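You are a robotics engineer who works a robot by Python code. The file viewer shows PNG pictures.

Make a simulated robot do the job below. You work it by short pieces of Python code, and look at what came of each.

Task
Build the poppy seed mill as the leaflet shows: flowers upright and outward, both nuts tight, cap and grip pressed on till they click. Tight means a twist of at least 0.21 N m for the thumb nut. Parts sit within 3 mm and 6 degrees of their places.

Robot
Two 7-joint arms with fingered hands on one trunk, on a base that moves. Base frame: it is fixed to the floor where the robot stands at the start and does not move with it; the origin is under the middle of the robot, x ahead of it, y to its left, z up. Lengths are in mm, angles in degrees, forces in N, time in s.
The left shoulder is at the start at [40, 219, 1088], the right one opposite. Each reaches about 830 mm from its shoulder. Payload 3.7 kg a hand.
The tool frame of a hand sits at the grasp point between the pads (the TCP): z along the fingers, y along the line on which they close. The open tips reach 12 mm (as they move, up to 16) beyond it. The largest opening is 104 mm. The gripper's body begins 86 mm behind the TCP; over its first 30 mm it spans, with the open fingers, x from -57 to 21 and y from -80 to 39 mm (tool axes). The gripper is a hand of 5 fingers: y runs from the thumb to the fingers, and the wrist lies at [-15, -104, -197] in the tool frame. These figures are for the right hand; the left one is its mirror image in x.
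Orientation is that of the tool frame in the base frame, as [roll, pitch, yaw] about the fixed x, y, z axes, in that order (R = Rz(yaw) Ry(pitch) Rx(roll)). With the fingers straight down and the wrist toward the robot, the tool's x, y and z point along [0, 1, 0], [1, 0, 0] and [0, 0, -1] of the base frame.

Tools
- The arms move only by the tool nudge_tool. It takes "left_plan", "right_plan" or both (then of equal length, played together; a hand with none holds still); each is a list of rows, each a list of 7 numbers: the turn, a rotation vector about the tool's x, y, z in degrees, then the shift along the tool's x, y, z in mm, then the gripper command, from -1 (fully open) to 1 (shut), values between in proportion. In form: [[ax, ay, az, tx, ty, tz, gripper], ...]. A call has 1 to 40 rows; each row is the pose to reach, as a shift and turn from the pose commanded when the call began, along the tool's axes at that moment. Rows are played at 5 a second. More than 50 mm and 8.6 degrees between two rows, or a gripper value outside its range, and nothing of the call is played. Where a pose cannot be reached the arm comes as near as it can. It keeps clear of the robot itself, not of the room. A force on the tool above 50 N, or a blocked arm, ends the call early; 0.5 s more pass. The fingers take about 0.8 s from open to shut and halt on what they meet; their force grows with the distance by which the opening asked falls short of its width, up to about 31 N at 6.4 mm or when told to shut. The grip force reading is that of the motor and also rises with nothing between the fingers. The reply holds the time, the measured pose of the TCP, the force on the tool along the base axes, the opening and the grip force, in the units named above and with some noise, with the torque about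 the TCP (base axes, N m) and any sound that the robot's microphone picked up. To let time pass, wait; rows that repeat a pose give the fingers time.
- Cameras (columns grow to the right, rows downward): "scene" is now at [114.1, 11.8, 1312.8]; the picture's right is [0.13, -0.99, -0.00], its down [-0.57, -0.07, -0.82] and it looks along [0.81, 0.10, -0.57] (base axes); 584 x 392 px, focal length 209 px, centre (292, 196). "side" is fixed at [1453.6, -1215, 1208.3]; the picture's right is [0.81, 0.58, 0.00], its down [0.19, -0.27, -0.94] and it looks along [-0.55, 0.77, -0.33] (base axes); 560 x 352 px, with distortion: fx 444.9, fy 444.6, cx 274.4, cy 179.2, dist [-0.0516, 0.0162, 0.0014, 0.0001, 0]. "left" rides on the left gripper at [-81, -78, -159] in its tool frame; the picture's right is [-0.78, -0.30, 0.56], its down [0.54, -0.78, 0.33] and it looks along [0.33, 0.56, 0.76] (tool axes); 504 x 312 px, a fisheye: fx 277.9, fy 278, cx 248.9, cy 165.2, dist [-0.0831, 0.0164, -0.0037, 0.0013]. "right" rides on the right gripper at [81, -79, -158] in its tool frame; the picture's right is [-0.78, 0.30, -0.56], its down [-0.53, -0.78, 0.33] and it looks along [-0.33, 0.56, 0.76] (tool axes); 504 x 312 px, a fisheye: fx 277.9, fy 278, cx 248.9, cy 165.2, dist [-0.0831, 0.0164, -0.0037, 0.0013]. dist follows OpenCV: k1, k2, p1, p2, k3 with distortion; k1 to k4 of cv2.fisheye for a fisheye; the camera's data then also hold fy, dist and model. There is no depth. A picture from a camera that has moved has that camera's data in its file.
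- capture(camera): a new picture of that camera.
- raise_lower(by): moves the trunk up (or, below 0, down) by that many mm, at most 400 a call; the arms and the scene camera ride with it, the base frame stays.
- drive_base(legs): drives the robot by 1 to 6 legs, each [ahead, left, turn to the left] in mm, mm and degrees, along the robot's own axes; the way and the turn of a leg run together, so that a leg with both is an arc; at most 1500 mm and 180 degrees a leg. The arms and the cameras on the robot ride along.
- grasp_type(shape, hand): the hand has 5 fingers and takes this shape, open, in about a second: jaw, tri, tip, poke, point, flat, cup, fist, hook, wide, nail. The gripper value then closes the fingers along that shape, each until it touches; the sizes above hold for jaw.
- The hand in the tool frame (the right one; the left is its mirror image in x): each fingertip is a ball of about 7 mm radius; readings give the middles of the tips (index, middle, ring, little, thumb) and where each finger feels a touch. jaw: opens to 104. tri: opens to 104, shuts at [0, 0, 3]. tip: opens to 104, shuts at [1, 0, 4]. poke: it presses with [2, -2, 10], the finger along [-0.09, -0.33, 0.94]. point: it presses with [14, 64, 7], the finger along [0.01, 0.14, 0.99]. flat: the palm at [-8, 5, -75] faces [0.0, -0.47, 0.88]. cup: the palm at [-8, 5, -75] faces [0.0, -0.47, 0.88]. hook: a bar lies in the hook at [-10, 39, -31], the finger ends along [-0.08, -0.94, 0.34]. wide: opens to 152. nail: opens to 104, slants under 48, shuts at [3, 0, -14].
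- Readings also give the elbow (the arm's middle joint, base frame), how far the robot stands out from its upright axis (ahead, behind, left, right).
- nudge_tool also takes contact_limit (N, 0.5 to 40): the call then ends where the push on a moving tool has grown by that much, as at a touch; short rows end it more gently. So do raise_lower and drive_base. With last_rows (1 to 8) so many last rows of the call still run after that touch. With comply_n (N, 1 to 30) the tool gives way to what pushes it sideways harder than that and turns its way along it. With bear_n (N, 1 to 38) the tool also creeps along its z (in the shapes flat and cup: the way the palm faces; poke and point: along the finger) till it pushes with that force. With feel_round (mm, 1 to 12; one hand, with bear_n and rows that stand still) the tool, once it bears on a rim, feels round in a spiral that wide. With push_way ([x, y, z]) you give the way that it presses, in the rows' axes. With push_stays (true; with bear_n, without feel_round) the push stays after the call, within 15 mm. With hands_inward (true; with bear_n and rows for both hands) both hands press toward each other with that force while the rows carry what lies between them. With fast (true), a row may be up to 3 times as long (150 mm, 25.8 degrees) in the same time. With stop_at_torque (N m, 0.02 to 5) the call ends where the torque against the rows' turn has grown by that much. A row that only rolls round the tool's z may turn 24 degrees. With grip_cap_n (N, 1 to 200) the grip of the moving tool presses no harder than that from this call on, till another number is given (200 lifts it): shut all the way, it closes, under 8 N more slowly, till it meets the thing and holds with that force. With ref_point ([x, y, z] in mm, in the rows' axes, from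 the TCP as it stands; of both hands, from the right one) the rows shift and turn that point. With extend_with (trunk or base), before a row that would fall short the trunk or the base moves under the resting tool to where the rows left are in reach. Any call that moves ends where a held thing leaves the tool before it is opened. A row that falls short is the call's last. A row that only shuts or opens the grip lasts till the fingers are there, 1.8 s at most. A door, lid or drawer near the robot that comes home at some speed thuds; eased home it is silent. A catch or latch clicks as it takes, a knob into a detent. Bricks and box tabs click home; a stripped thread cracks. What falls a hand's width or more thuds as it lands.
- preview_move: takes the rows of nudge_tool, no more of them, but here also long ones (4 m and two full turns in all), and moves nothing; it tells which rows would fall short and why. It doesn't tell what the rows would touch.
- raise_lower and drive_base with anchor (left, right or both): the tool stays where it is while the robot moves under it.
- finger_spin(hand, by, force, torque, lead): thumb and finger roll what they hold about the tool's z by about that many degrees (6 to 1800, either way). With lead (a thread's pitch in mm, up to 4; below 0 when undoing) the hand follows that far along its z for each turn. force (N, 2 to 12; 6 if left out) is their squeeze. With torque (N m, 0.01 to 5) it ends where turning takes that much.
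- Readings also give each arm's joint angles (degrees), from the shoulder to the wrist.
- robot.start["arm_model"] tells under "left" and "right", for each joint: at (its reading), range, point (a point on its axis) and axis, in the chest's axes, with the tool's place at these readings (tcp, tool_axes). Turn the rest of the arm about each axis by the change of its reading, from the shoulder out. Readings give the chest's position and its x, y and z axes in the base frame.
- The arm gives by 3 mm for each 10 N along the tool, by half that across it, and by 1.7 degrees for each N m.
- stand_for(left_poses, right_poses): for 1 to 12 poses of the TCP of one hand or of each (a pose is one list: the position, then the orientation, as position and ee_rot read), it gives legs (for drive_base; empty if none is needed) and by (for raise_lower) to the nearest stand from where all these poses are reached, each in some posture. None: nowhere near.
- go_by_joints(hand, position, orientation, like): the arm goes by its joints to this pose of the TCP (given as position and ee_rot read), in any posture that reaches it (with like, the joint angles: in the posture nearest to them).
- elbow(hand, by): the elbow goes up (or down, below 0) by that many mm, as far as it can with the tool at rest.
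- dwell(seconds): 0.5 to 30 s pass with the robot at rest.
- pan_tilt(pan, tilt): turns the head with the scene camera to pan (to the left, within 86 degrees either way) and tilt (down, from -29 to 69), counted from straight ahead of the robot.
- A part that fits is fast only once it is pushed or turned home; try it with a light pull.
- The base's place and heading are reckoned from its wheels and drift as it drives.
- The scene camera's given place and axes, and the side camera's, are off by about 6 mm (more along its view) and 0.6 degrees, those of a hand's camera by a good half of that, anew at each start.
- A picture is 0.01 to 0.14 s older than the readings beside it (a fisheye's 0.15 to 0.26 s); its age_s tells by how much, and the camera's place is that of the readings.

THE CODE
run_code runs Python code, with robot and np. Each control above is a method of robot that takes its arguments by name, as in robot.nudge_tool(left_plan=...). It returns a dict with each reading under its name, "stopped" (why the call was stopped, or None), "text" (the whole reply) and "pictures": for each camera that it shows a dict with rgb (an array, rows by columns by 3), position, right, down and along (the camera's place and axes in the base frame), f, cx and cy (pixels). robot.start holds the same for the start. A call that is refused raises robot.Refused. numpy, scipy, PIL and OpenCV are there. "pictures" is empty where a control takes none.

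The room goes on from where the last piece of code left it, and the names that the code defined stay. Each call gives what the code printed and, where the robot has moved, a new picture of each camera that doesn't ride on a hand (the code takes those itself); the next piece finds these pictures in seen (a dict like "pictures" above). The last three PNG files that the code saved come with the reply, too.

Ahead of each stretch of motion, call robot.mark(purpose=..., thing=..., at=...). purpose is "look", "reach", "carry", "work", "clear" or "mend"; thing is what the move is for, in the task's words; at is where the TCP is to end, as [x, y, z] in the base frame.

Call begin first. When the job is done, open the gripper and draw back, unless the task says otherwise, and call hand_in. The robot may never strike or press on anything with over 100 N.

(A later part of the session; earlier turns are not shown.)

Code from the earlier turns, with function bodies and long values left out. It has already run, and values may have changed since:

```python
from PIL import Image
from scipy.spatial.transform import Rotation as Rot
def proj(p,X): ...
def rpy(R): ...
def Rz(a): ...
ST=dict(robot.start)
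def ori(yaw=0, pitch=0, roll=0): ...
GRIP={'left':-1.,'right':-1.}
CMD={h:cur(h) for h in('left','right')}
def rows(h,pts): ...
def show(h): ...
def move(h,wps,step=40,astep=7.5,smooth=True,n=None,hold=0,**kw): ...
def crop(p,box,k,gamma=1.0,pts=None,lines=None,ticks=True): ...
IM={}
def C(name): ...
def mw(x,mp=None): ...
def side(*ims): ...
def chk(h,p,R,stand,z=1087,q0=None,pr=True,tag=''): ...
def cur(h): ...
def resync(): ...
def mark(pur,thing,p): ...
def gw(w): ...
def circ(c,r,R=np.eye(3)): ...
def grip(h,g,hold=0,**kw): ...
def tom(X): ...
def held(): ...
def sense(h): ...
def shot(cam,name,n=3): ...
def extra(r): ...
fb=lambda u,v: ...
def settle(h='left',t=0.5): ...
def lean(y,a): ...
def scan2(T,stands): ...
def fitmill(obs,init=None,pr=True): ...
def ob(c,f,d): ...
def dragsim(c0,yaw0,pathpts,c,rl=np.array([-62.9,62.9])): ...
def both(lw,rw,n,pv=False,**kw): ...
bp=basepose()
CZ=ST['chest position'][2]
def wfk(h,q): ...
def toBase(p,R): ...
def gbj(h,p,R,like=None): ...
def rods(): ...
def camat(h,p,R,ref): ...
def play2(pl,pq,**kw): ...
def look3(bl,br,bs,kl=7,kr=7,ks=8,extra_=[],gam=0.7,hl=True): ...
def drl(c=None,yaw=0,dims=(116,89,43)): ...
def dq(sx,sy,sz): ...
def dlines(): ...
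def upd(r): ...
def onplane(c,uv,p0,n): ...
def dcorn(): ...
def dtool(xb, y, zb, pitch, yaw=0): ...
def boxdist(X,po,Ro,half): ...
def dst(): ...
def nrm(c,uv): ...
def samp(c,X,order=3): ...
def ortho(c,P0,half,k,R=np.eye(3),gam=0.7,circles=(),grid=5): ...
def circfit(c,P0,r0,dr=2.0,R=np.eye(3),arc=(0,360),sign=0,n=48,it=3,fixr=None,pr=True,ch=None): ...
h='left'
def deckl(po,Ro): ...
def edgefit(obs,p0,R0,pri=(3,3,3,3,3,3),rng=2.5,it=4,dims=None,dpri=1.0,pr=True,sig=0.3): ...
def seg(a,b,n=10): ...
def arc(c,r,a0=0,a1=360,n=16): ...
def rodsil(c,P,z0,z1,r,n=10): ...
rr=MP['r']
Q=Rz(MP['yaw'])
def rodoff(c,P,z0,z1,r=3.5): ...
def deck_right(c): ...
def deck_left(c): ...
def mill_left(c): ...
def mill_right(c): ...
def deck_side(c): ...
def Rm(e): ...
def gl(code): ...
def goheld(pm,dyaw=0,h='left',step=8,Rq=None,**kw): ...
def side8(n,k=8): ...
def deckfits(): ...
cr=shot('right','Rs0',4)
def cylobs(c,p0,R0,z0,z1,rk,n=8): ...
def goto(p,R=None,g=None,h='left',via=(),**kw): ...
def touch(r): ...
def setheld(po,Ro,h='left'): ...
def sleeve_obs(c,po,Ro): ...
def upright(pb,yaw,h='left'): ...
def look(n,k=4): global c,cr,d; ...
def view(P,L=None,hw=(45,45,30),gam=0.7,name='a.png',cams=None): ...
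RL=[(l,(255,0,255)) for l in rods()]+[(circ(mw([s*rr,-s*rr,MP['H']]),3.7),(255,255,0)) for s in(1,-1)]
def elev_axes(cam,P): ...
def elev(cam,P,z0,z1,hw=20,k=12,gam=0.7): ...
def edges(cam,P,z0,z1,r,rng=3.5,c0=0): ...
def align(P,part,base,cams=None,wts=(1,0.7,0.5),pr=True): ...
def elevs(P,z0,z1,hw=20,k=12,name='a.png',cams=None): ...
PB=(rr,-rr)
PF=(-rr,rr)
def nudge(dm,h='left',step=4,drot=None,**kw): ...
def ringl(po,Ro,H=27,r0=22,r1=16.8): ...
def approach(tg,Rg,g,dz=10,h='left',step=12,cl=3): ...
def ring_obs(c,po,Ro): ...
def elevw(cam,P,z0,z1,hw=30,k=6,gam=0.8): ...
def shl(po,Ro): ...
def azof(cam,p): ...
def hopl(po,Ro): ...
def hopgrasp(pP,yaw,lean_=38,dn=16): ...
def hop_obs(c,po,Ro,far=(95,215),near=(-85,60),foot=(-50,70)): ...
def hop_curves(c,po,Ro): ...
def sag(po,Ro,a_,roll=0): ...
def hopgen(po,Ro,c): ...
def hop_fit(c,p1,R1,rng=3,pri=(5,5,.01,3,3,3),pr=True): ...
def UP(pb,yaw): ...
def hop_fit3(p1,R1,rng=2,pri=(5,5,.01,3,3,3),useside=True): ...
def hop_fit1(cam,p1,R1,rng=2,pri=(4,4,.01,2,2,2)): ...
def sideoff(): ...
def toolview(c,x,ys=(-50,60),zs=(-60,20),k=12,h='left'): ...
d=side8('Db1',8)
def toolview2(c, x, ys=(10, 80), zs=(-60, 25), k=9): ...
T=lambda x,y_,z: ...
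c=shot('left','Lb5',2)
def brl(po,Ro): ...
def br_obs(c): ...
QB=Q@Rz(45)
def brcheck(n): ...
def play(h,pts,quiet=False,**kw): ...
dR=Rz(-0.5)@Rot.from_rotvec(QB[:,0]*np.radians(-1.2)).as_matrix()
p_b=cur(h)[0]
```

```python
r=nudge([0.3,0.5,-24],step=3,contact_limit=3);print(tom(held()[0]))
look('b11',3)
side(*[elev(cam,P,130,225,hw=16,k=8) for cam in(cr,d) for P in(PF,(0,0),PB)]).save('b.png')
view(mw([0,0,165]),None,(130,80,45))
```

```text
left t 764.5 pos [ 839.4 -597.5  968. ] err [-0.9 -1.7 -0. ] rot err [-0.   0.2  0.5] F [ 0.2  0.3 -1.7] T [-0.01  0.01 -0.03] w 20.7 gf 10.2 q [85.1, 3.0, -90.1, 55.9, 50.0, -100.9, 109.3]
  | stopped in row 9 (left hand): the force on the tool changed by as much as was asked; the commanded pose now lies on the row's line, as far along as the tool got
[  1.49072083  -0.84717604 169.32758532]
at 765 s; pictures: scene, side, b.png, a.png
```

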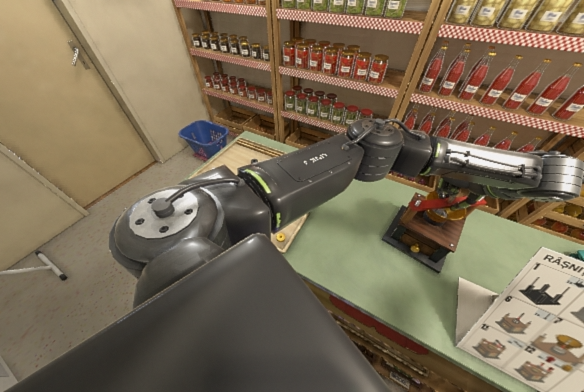

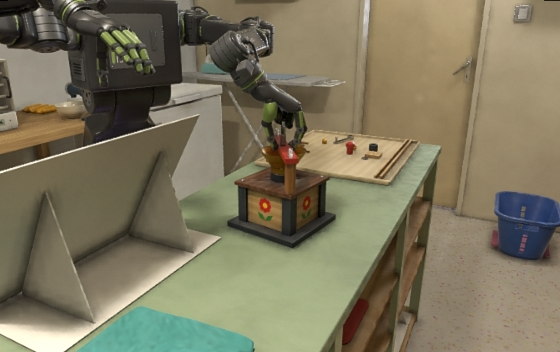

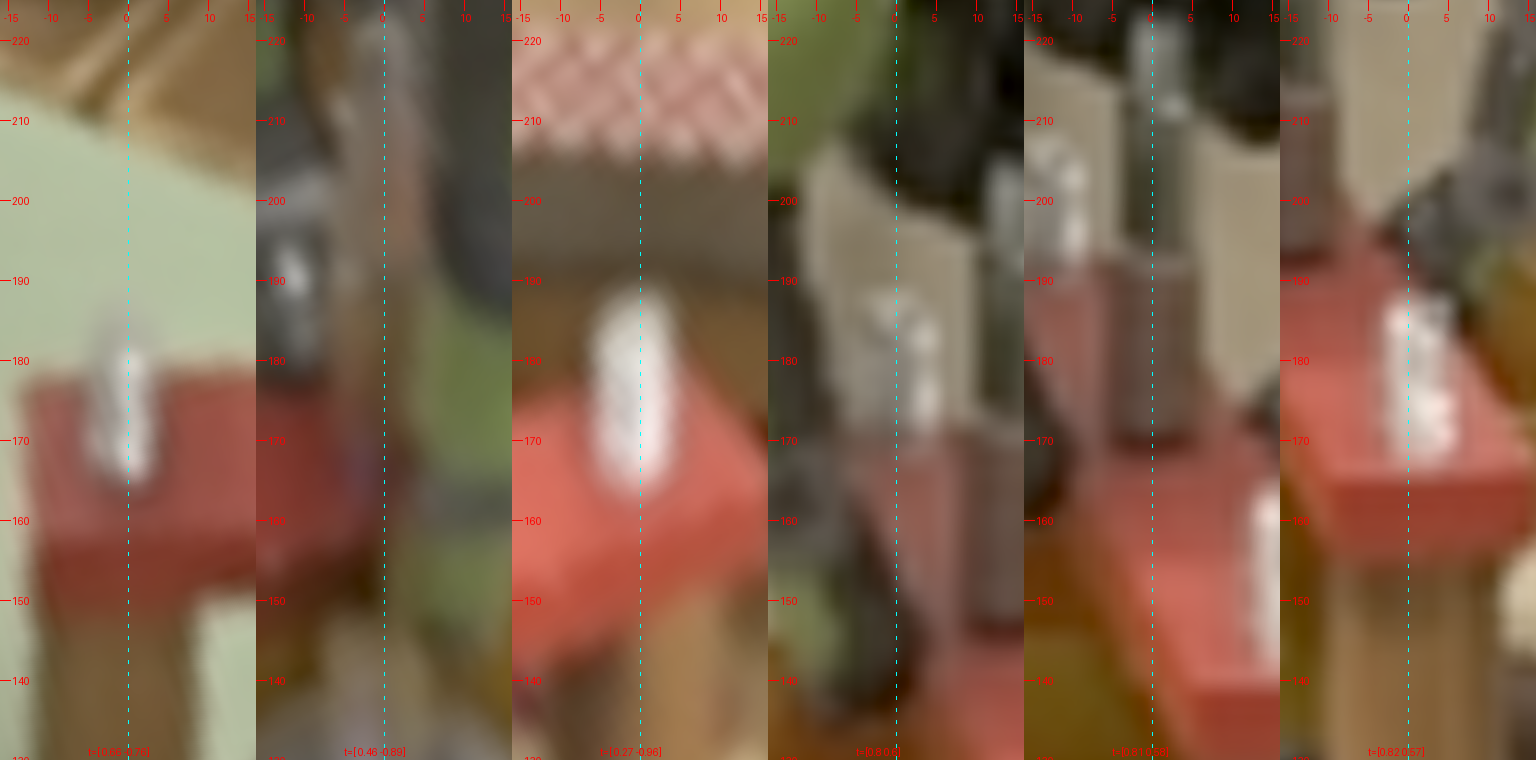

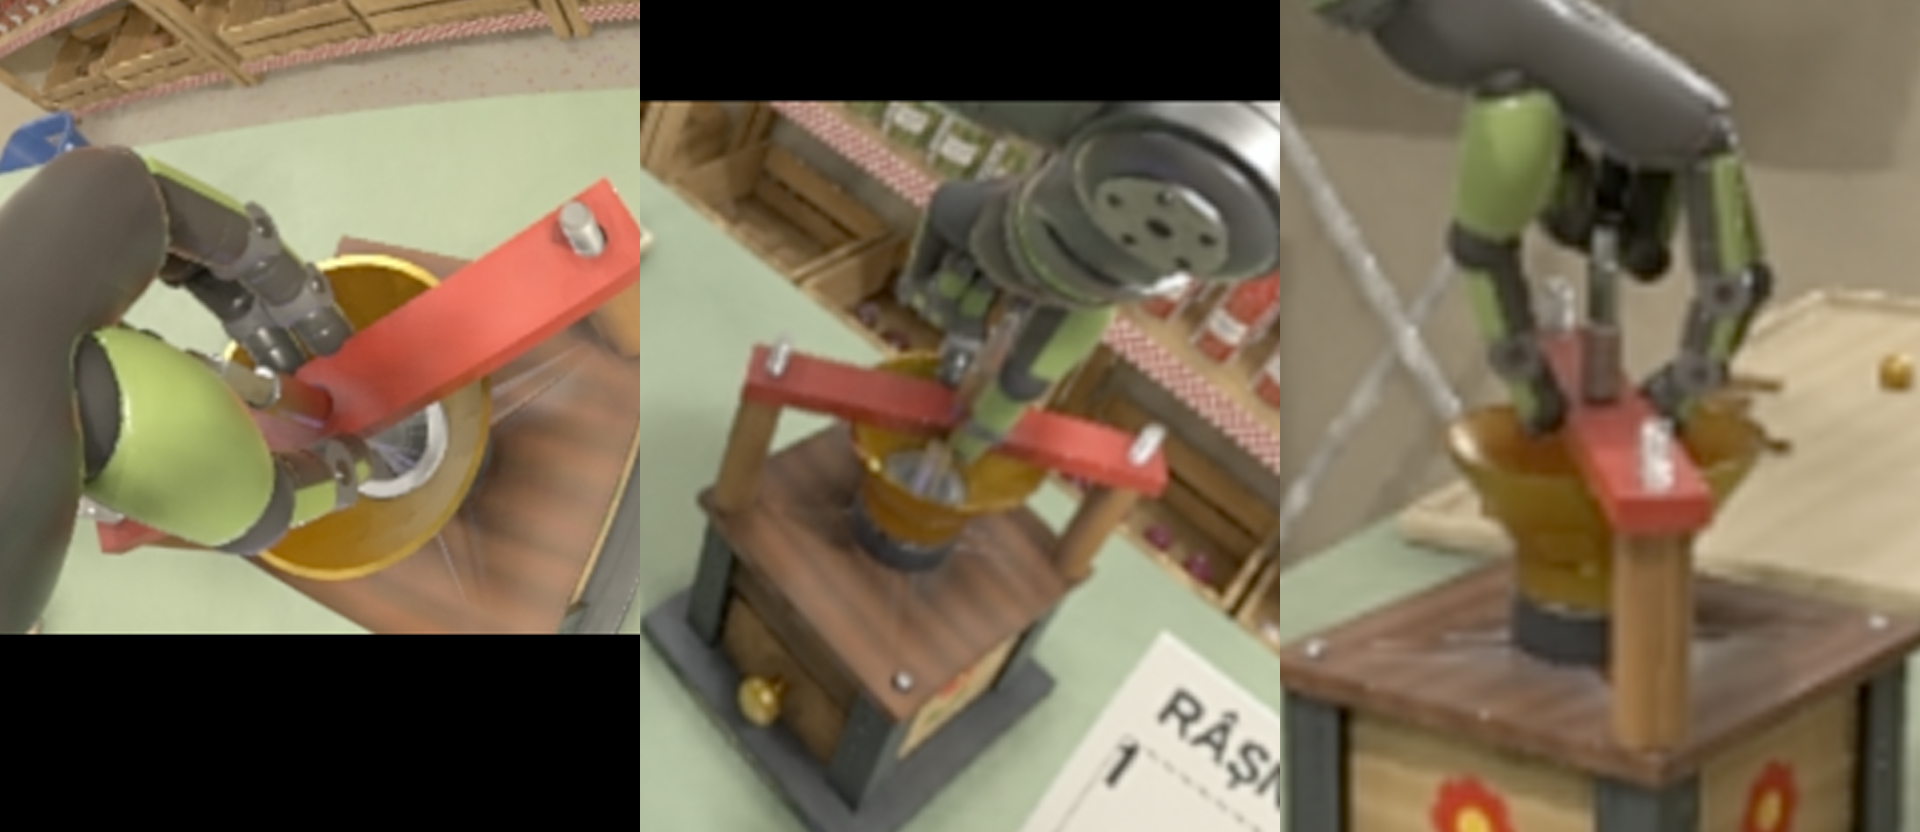

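```python
p,R=CMD[h]
mark('clear','bridge',p+[0,0,75])
r=move(h,[(p,R,gw(44))],n=2,quiet=True)
r=move(h,[(p+[0,0,74],R)],step=22,quiet=True)
mark('reach','spacer',[873,97,803])
r=move(h,[([860,-420,1050],ori(30)),([875,-130,980],ori(27),gw(50)),([872,80,880],ori(25)),([872.6,96.7,850],ori(25),gw(50))],step=42)
settle(h,0.6)
look('a0',4)
p0=np.array([872.6,96.7,787.5])
crop(c,(220,130,380,280),8,0.6,lines=ringl(p0,np.eye(3),22.5,16,6.2)).save('a.png')
L=brl(mw([0,0,169]),QB)+[(x,(255,255,0)) for x in hopl(mw([0,0,110.3]),Q)[:1]]
view(mw([0,0,160]),L,(75,40),cams=(cr,d),name='b.png')
```

```text
left t 773.3 pos [870.6  93.5 845. ] err [-2.  -3.2 -5. ] rot err [-0.2  0.   0.1] F [ 0.4 -0.8 -0.7] T [ 0.02 -0.01 -0.02] w 48.0 gf 0.1 q [62.0, 86.8, -94.9, 65.7, 73.1, -28.5, 46.5]
at 775 s; pictures: scene, side, a.png, b.png
```

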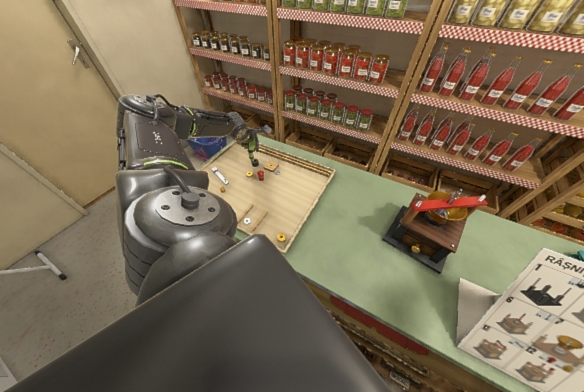

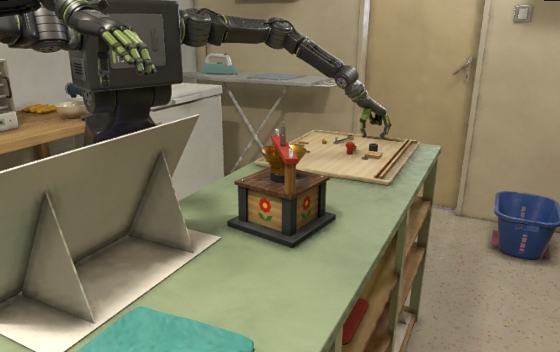

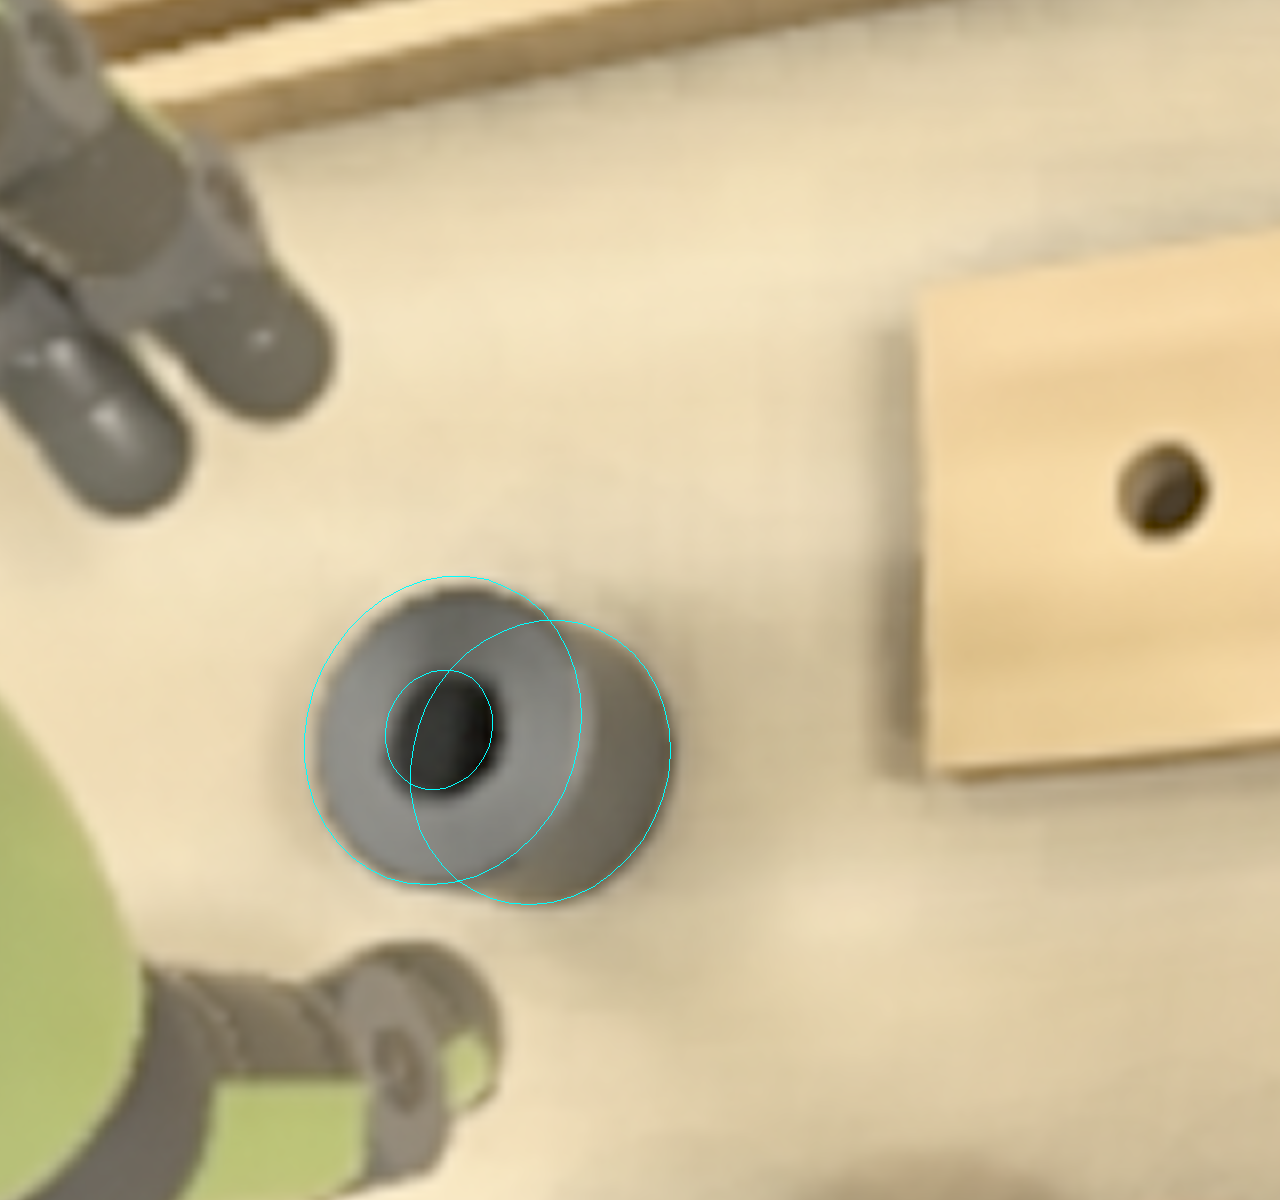

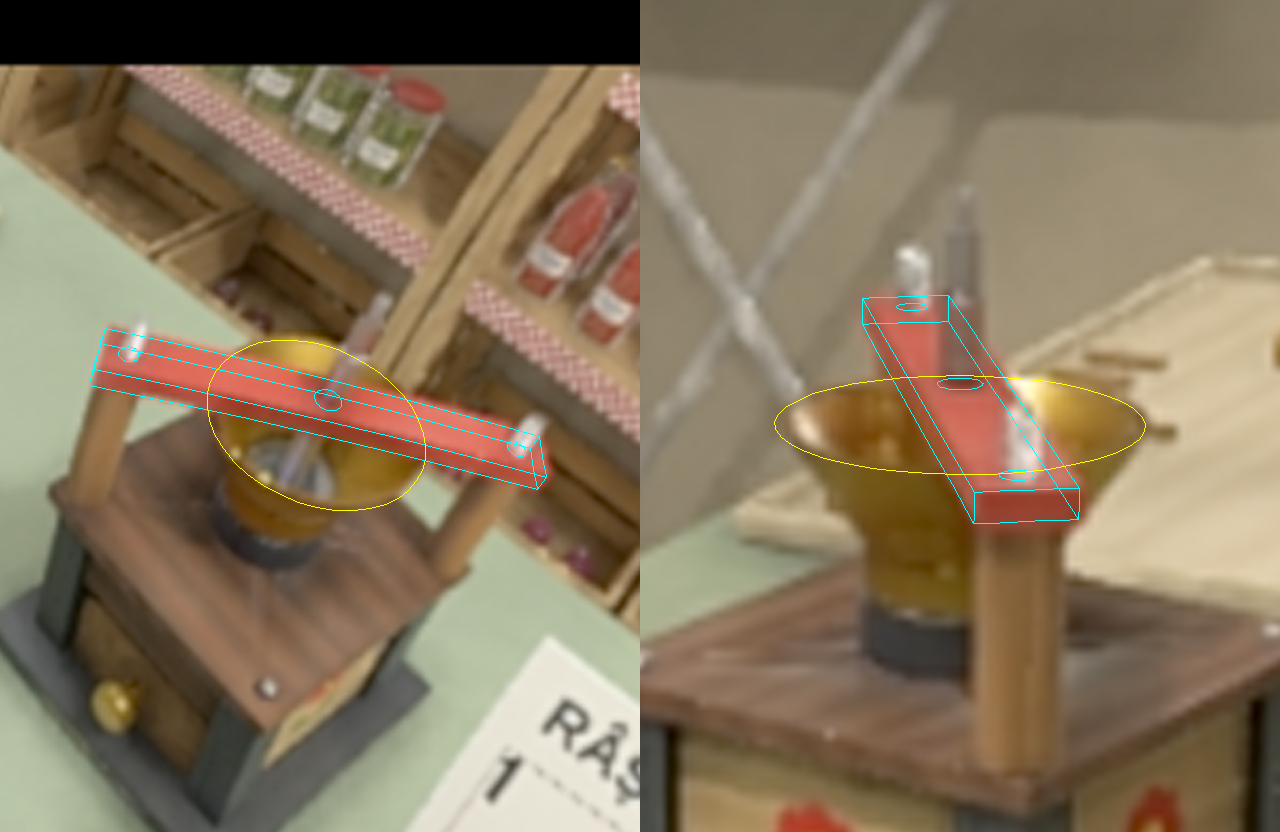

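```python
look('a1')
show('left')
Image.fromarray(np.asarray(c['rgb']).astype(np.uint8)).resize((1512,936),Image.LANCZOS).save('a.png')
```

```text
left t 774.0 pos [870.8  93.8 845.2] err [-1.8 -2.9 -4.8] rot err [-0.2  0.   0.2] F [-0.3  0.2 -0.7] T [ 0.01 -0.    0.03] w 48.0 gf 0.1 q [62.0, 86.8, -94.9, 65.8, 73.1, -28.5, 46.6]
at 778 s; pictures: a.png
```

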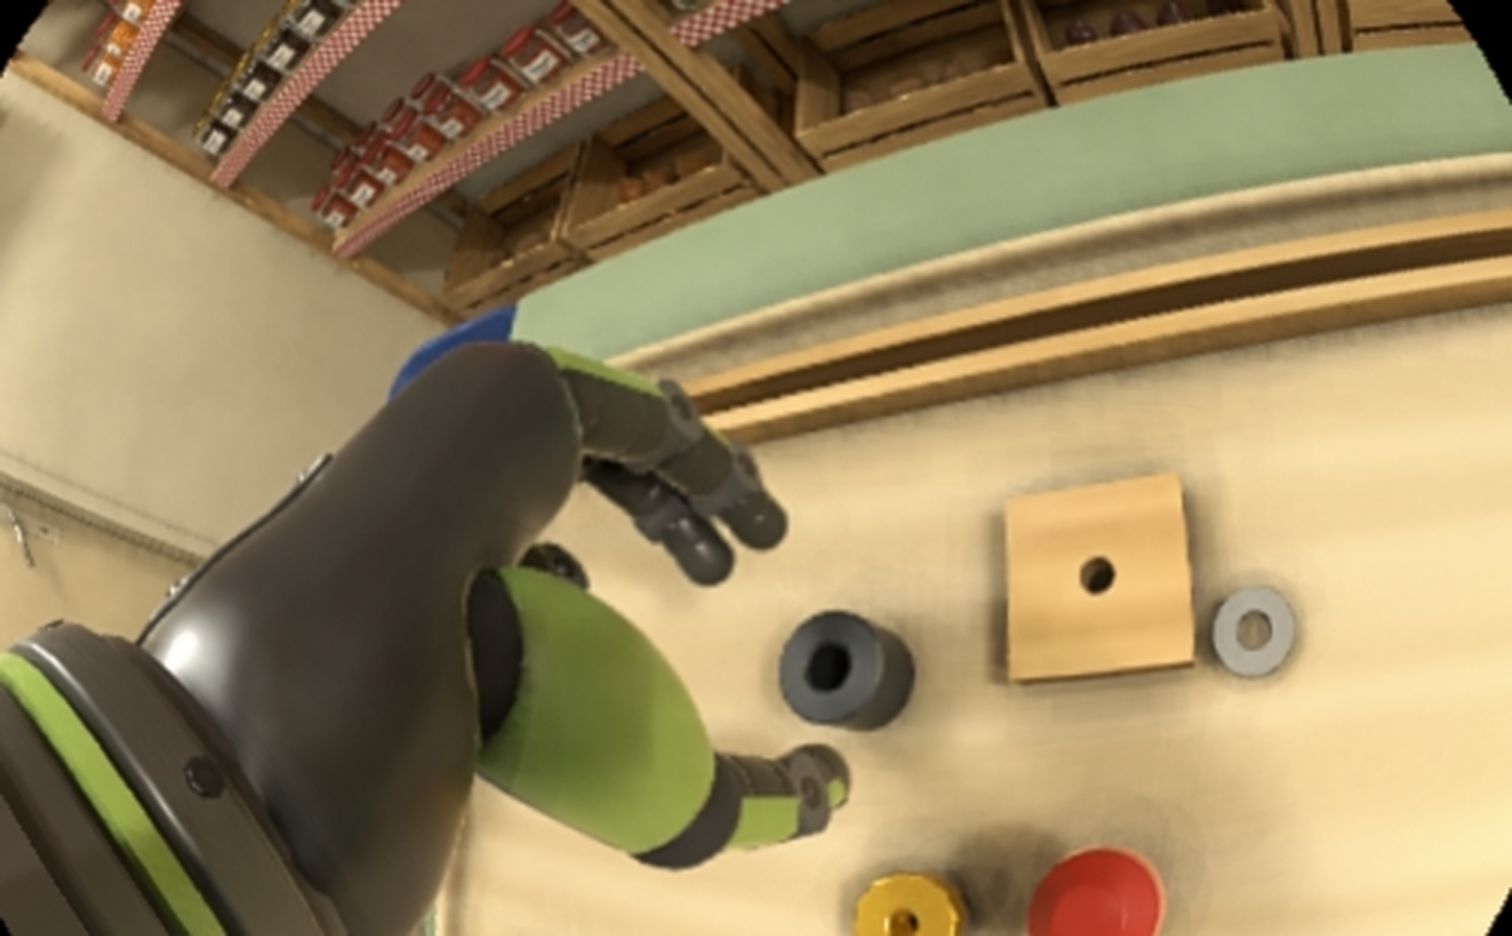

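```python
p0=np.array([872.2,96.5,787.3]);R0=np.eye(3)
obs=ring_obs(c,p0,R0)[:3]+[(c,lambda d:arc([0,0,d[2]],d[1],0,360,24)),(c,lambda d:arc([0,0,d[2]],d[0],0,360,24))]
ps,Rs,ds=edgefit(obs,p0,R0,pri=(0.01,0.01,0.01,3,3,0.1),dims=[15.8,6.4,21.5],dpri=3,rng=3)
print(ps)
u,v=proj(c,ps+[0,0,10])
crop(c,(u-35,v-30,u+35,v+30),12,0.6,lines=ringl(ps,Rs,ds[2],ds[0],ds[1])).save('a.png')
print([k for k in IM][-60:])
print(ST['left_fingertips'])
```

```text
edgefit [-0.    0.   -0.   -0.08 -0.32 -0.  ] dims [15.97  6.77 21.95] sd [0.01 0.01 0.01 0.08 0.16 0.1  0.09 0.06 0.32] mean res [-0.1, -0.1, -0.01, 0.1, 0.04]
[872.11684647  96.17679908 787.29988278]
['Dh5', 'Rh5', 'Lh6', 'Dh6', 'Rh6', 'Lp0', 'Dp0', 'Rp0', 'Lp1', 'Lp2', 'Lp3', 'Lp4', 'Lp5', 'Dp5', 'Rp5', 'Lp6', 'Dp6', 'Rp6', 'Lp7', 'Dp7', 'Rp7', 'Lp8', 'Dp8', 'Rp8', 'Lp9', 'Dp9', 'Rp9', 'Lb0', 'Db0', 'Rb0', 'Lb1', 'Db1', 'Lb2', 'Lb3', 'Lb4', 'Lb5', 'Lb6', 'Db6', 'Rb6', 'Lb7', 'Db7', 'Rb7', 'Lb8', 'Db8', 'Rb8', 'Lb9', 'Db9', 'Rb9', 'Lb10', 'Db10', 'Rb10', 'Lb11', 'Db11', 'Rb11', 'La0', 'Da0', 'Ra0', 'La1', 'Da1', 'Ra1']
[[-8.9, 31.9, 3.2], [8.1, 32.3, 3.5], [24.5, -6.7, -55.0], [35.8, -8.6, -61.8], [0.2, -33.0, 2.4]]
at 778 s; pictures: a.png
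```

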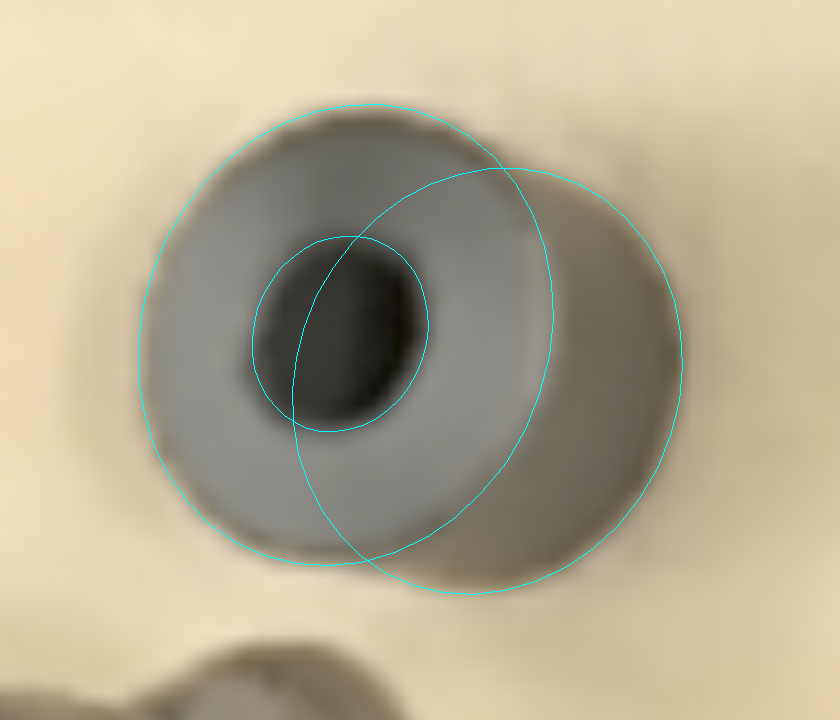

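```python
h='left'
Rg=ori(25);tg=np.array([ps[0],ps[1],803.0])-Rg@np.array([-0.3,0.8,0])
mark('reach','spacer',tg)
r=approach(tg,Rg,gw(46),dz=20)
print(tg, cur(h)[0]-tg)
c=shot('left','La2',3)
u,v=proj(c,ps+[0,0,10])
crop(c,(u-60,v-50,u+60,v+50),8,0.6,lines=ringl(ps,Rs,ds[2],ds[0],ds[1])).save('a.png')
```

```text
miss [-1.8  1.  -0.2]
left t 782.0 pos [870.5  98.  802.9] err [-3.8 -0.2 -5.1] rot err [-0.4  0.1  0.3] F [ 0.4 -0.2  0.1] T [-0.02 -0.02 -0.01] w 45.5 gf 0.0 q [56.8, 81.8, -97.0, 59.3, 75.8, -21.9, 47.3]
[871.26501476  96.1105968  803.        ] [-0.76822954  1.93489969 -0.1176288 ]
at 782 s; pictures: scene, side, a.png
```

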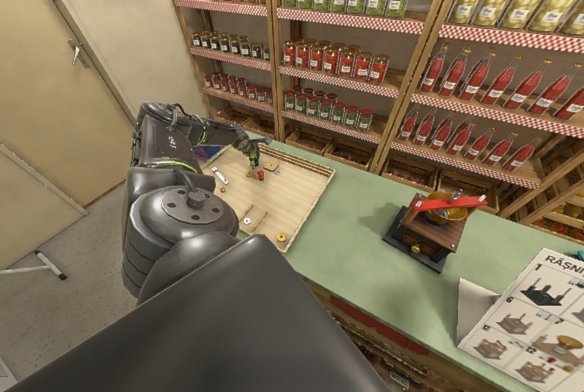

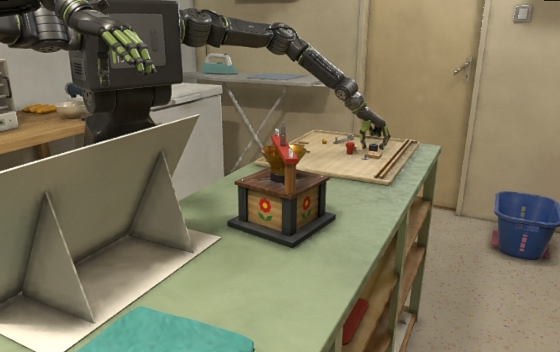

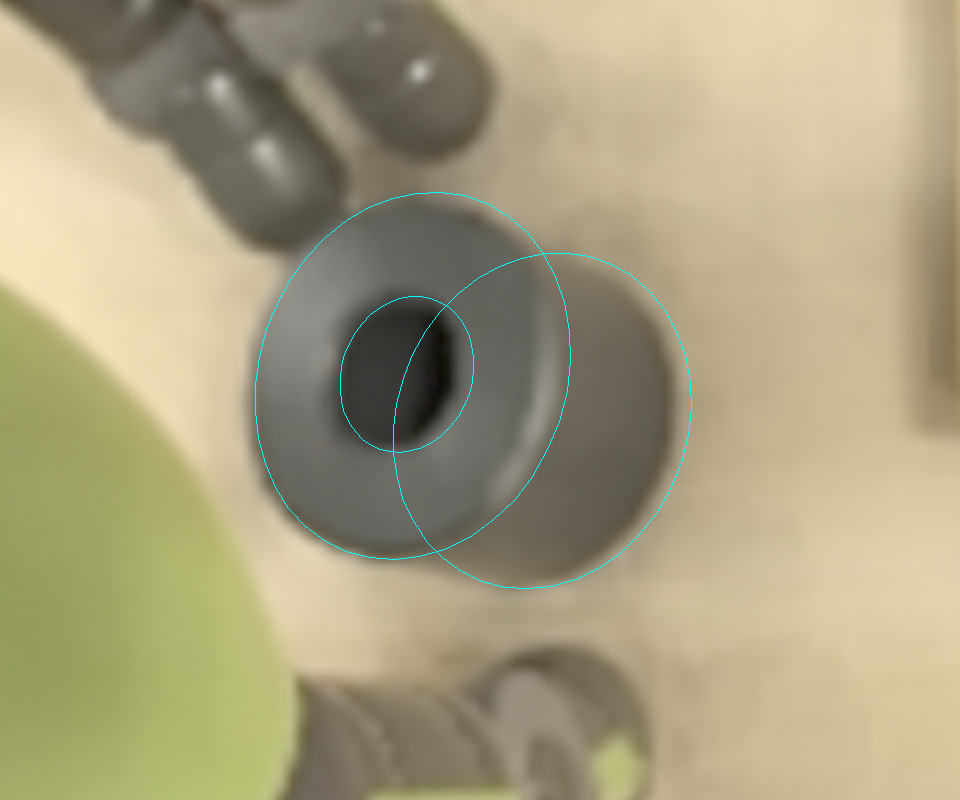

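```python
def sp_obs(c,p0,R0): return ring_obs(c,p0,R0)[:3]+[(c,lambda d:arc([0,0,d[2]],d[1],0,360,24)),(c,lambda d:arc([0,0,d[2]],d[0],0,360,24))]
ps2,Rs2,ds2=edgefit(sp_obs(c,ps,Rs)+sp_obs(C('La1'),ps,Rs),ps,R0,pri=(0.01,0.01,0.01,3,3,3),dims=ds,dpri=3,rng=3)
print(ps2);p,R=cur(h);print(R.T@(ps2-p))
ps3,Rs3,ds3=edgefit(sp_obs(c,ps,Rs),ps,R0,pri=(0.01,0.01,0.01,3,3,0.1),dims=ds,dpri=3,rng=3)
print(ps3,R.T@(ps3-p))
u,v=proj(c,ps+[0,0,10])
crop(c,(u-60,v-50,u+60,v+50),8,0.6,lines=ringl(ps2,Rs2,ds2[2],ds2[0],ds2[1])).save('a.png')
```

```text
edgefit [-0.    0.    0.   -1.93 -4.98 10.38] dims [15.1   6.39 20.74] sd [0.01 0.01 0.01 0.12 0.36 0.67 0.06 0.05 0.23] mean res [-0.11, -0.22, -0.27, -0.03, -0.14, 0.02, 0.0, 0.28, 0.19, 0.12]
[870.18805516  91.19809225 797.67730318]
[-5.93518954 -3.39493361  5.4622807 ]
edgefit [0.   0.   0.   0.03 1.33 0.  ] dims [15.88  6.62 21.9 ] sd [0.01 0.01 0.01 0.07 0.15 0.1  0.08 0.06 0.23] mean res [0.01, -0.11, -0.01, 0.11, 0.04]
[872.1423848   97.50919639 787.30068051] [-1.02214131  1.08953187 15.80999852]
at 782 s; pictures: a.png
```

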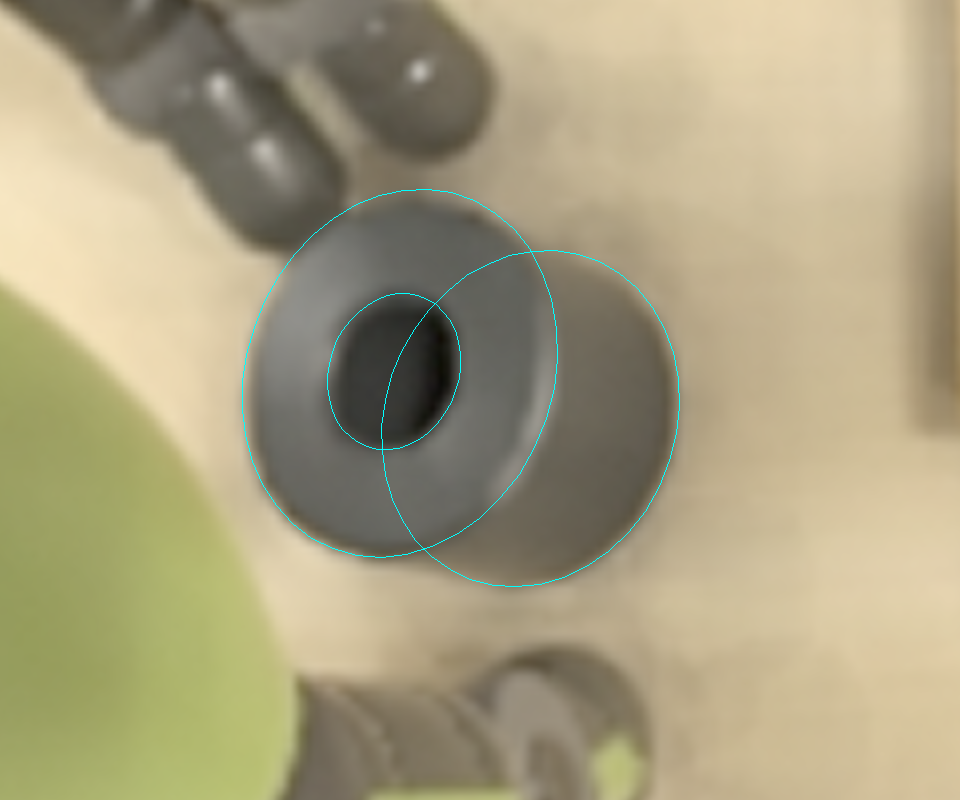

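```python
r=grip(h,1,grip_cap_n=8);touch(r)
c=shot('left','La3',3)
ps4,Rs4,ds4=edgefit(sp_obs(c,ps3,Rs)[1:4],ps3,R0,pri=(2,2,0.01,3,3,0.1),dims=[15.9,6.6,21.9],dpri=0.05,rng=3)
setheld(ps4,Rs4)
u,v=proj(c,ps+[0,0,10])
crop(c,(u-60,v-50,u+60,v+50),8,0.6,lines=ringl(ps4,Rs4,21.9,15.9,6.6)).save('a.png')
print(mw([0,0,235]))
for yaw in (25,30):
  for P in ([850,-150,1060],[835,-400,1060],mw([0,0,250]),mw([0,0,185])):
    chk(h,np.array(P,float),ori(yaw),bp,z=CZ,tag=str(yaw))
```

```text
left t 785.9 pos [870.8  97.9 803.2] err [-3.5 -0.4 -4.8] rot err [-0.5  0.1  0.3] F [-0.3  0.1  0.8] T [-0.04 -0.02 -0.03] w 22.2 gf 5.7 q [56.9, 81.8, -97.0, 59.3, 75.7, -22.0, 47.3]
['left_touch: [[-8.0, 12.3, 5.8], [4.8, 13.5, 4.4], -, -, [-0.9, -16.5, 3.5]]'] [[-8.8, 17.5, 5.0], [7.8, 17.3, 3.8], [0.7, -22.1, 3.7]]
edgefit [-0.28  1.18  0.   -2.84 -1.17  0.  ] dims [15.89  6.77 21.9 ] sd [0.51 0.61 0.01 0.22 0.17 0.1  0.05 0.08 0.05] mean res [0.04, -0.04, 0.12]
held [-0.77 -1.92 16.01] axis in tool [-0.008  0.018 -1.   ]
[ 834.78919013 -595.04205663 1030.77456509]
25         left err 0 margin 27 [ 91  82 -81 107  58 -88  71] elbow [ 541.   20. 1206.]
25         left err 0 margin 24 [ 113   42 -111  100   70  -91  105] elbow [ 651. -151. 1293.]
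25         left err 0 margin 25 [ 106    6 -110   64   76  -90  105] elbow [ 649. -347. 1280.]
25         left err 0 margin 26 [  97    7 -107   65   68  -89  108] elbow [ 658. -348. 1233.]
30         left err 0 margin 25 [101  81 -92 106  58 -90  76] elbow [ 547.   16. 1215.]
30         left err 0 margin 23 [ 114   39 -113   98   72  -92  109] elbow [ 652. -162. 1300.]
30         left err 0 margin 24 [ 106    4 -112   61   79  -91  108] elbow [ 644. -359. 1282.]
30         left err 0 margin 25 [  97    5 -109   61   70  -90  111] elbow [ 653. -359. 1236.]
at 786 s; pictures: scene, side, a.png
```

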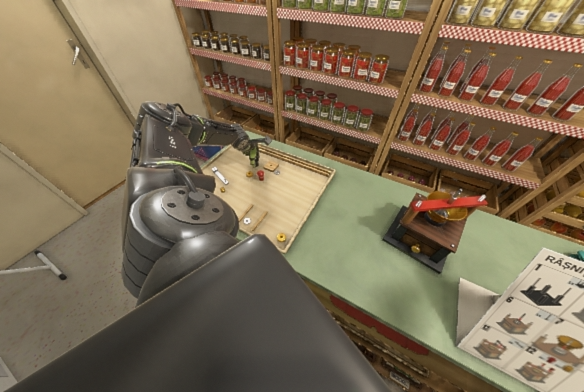

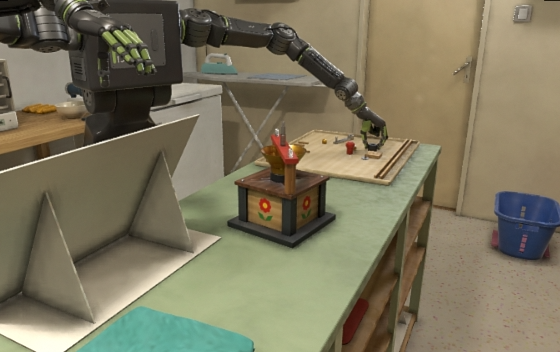

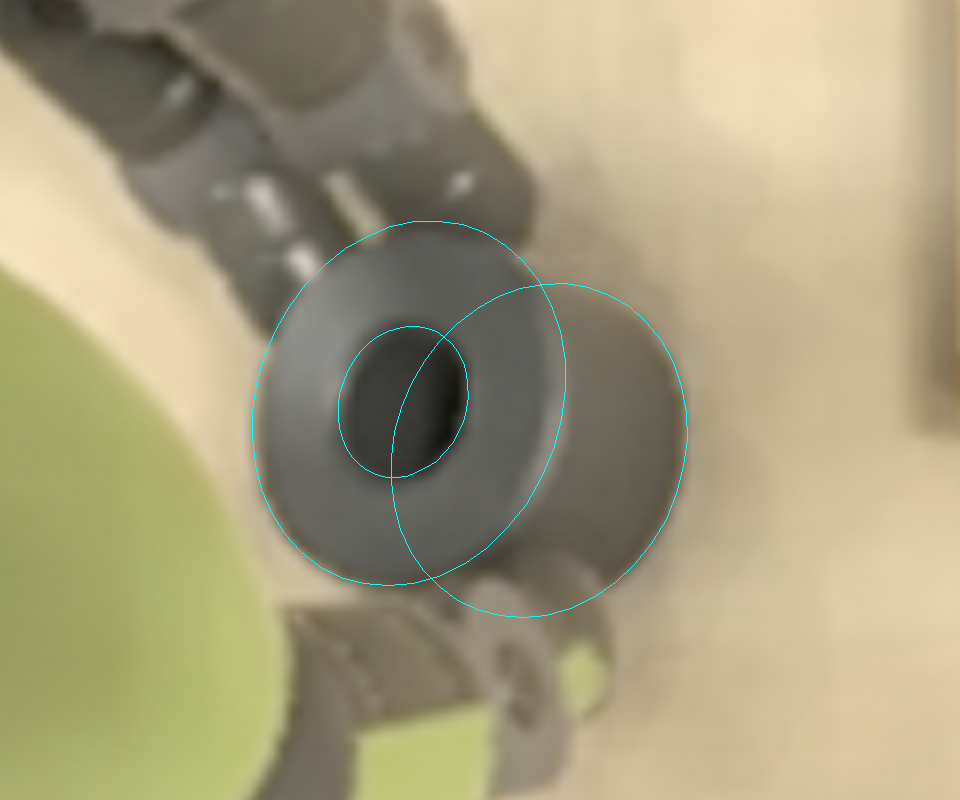

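```python
pt,Rt=upright(mw([0,0,233]),22)
mark('carry','spacer',upright(mw([0,0,169]),22)[0])
p,R=CMD[h]
wps=[(p+[0,0,45],R,1),(np.array([860,-60,960.]),Rt,1),(np.array([840,-330,1065.]),Rt,1),(np.array([pt[0],pt[1]+60,1068.]),Rt,1),(pt+[0,0,8],Rt,1)]
r=move(h,wps,step=35)
look('a4');print(tom(held()[0]))
ph,Rh=held()
view(mw([0,0,225]),ringl(ph,Rh,21.9,15.9,6.6),hw=(50,40,25))
```

```text
left t 792.0 pos [ 835.2 -595.2 1053.7] err [-0.7 -1.6  0.9] rot err [-0.2  0.1  0.4] F [0.5 0.7 0.1] T [-0.01  0.    0.  ] w 22.3 gf 7.6 q [88.2, 9.4, -78.2, 68.4, 45.5, -105.7, 95.0]
[-1.95460150e-01 -1.40349261e+00  2.42412799e+02]
at 793 s; pictures: scene, side, a.png
```

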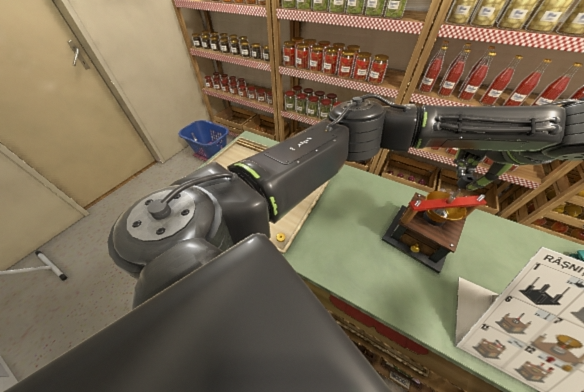

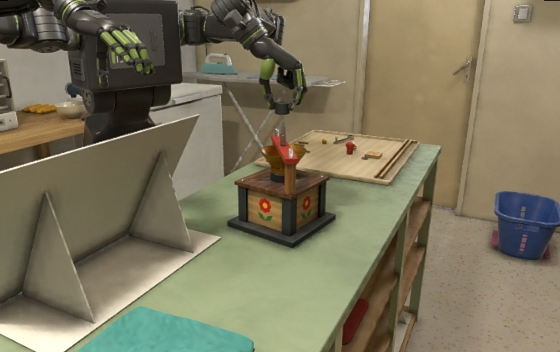

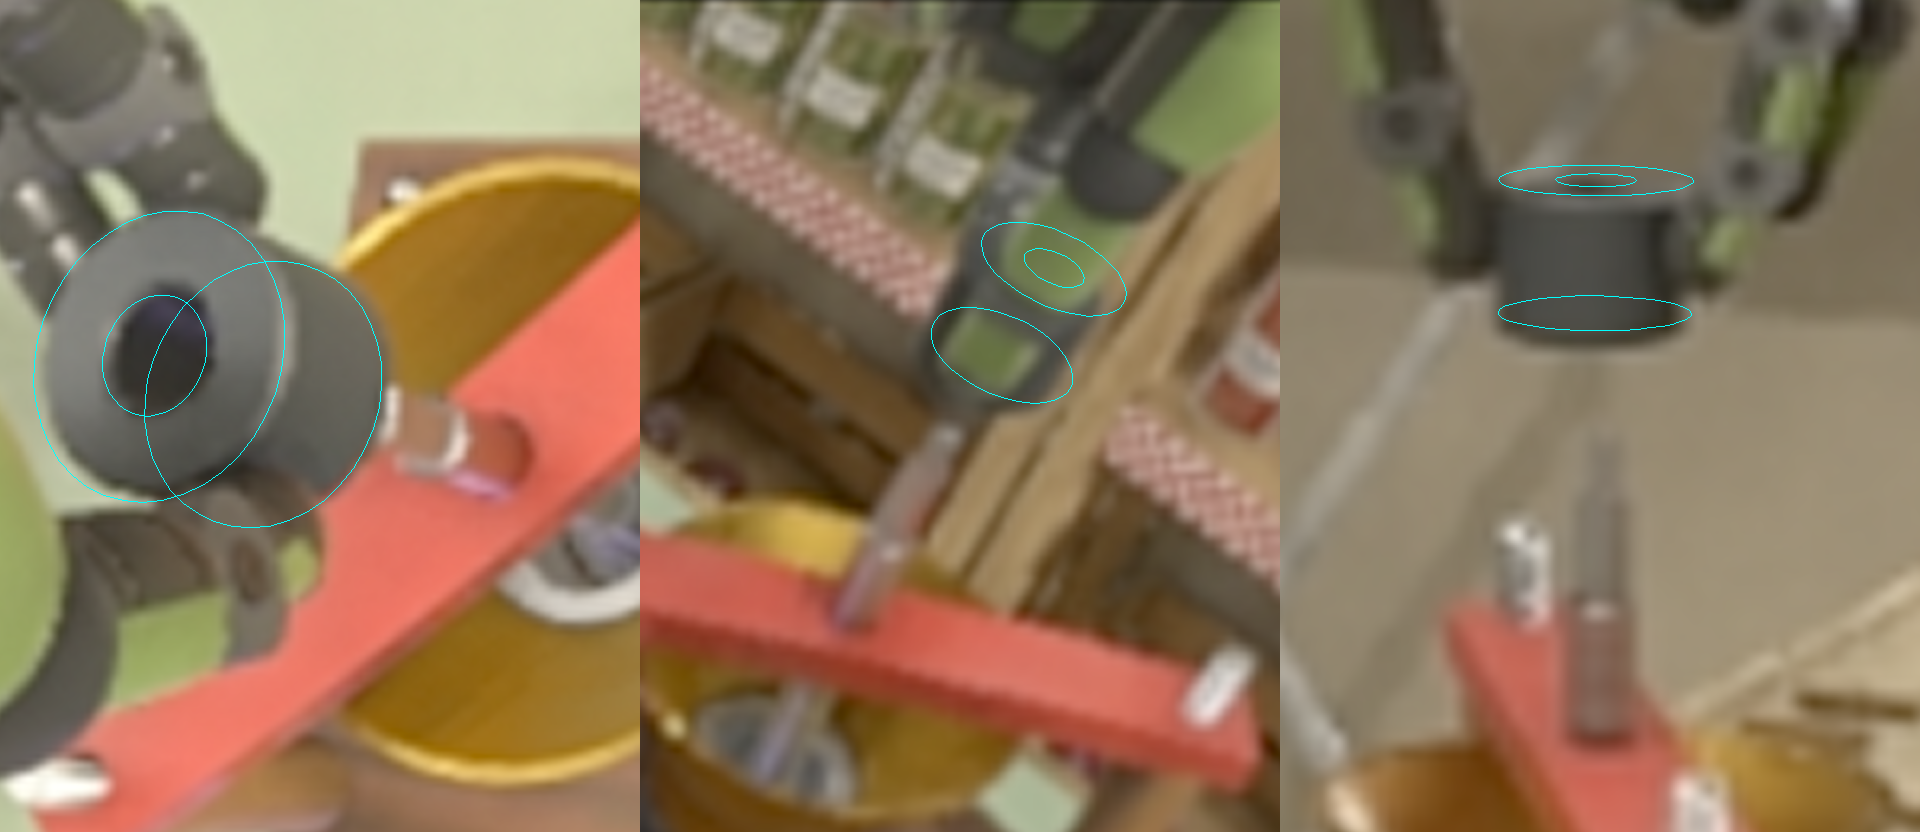

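```python
ph,Rh=held()
p5,R5,d5=edgefit(sp_obs(c,ph,Rh)[1:4]+[(c,lambda d:arc([0,0,d[2]],d[0],0,360,24))],ph,Rh,pri=(2,2,0.01,3,3,0.3),dims=[15.9,6.6,21.9],dpri=0.05,rng=3)
setheld(p5,R5);print(tom(p5),R5[:,2],np.array(ST['left_fingertips'])[[0,1,4]])
elevs((0,0),165,270,hw=24,k=9)
align((0,0),[None,(240,250,15.9),(242,250,15.9)],[None,(174,188,5.5),(174,188,5.5)])
print(edges(c,(0,0),174,186,5.5), elev_axes(c,(0,0)))
```

```text
edgefit [ 0.21 -0.08 -0.    0.47 -0.93 -0.07] dims [15.88  6.63 21.89] sd [0.32 0.46 0.01 0.17 0.2  0.28 0.04 0.05 0.05] mean res [-0.14, -0.06, 0.23, 0.01]
held [-1.81 -1.89 16.09] axis in tool [-0.011  0.015 -1.   ]
[  0.40066556  -2.26195007 242.34573684] [-6.12297031e-04  1.70623521e-03  9.99998357e-01] [[ -8.8  16.7   4. ]
 [  8.4  16.8   3.6]
 [  0.2 -21.2   2.7]]
 t [ 0.46 -0.89] part -1.30 r 15.30 | base -0.75 r 6.05 | diff -0.55
 t [0.81 0.58] part -1.95 r 15.25 | base 0.20 r 6.30 | diff -2.15
offset [-2.25 -0.55] res [-0.  0.]
(np.float64(2.8499999999999517), np.float64(5.84999999999998)) [ 0.97773809 -0.20982903]
at 793 s; pictures: a.png
```

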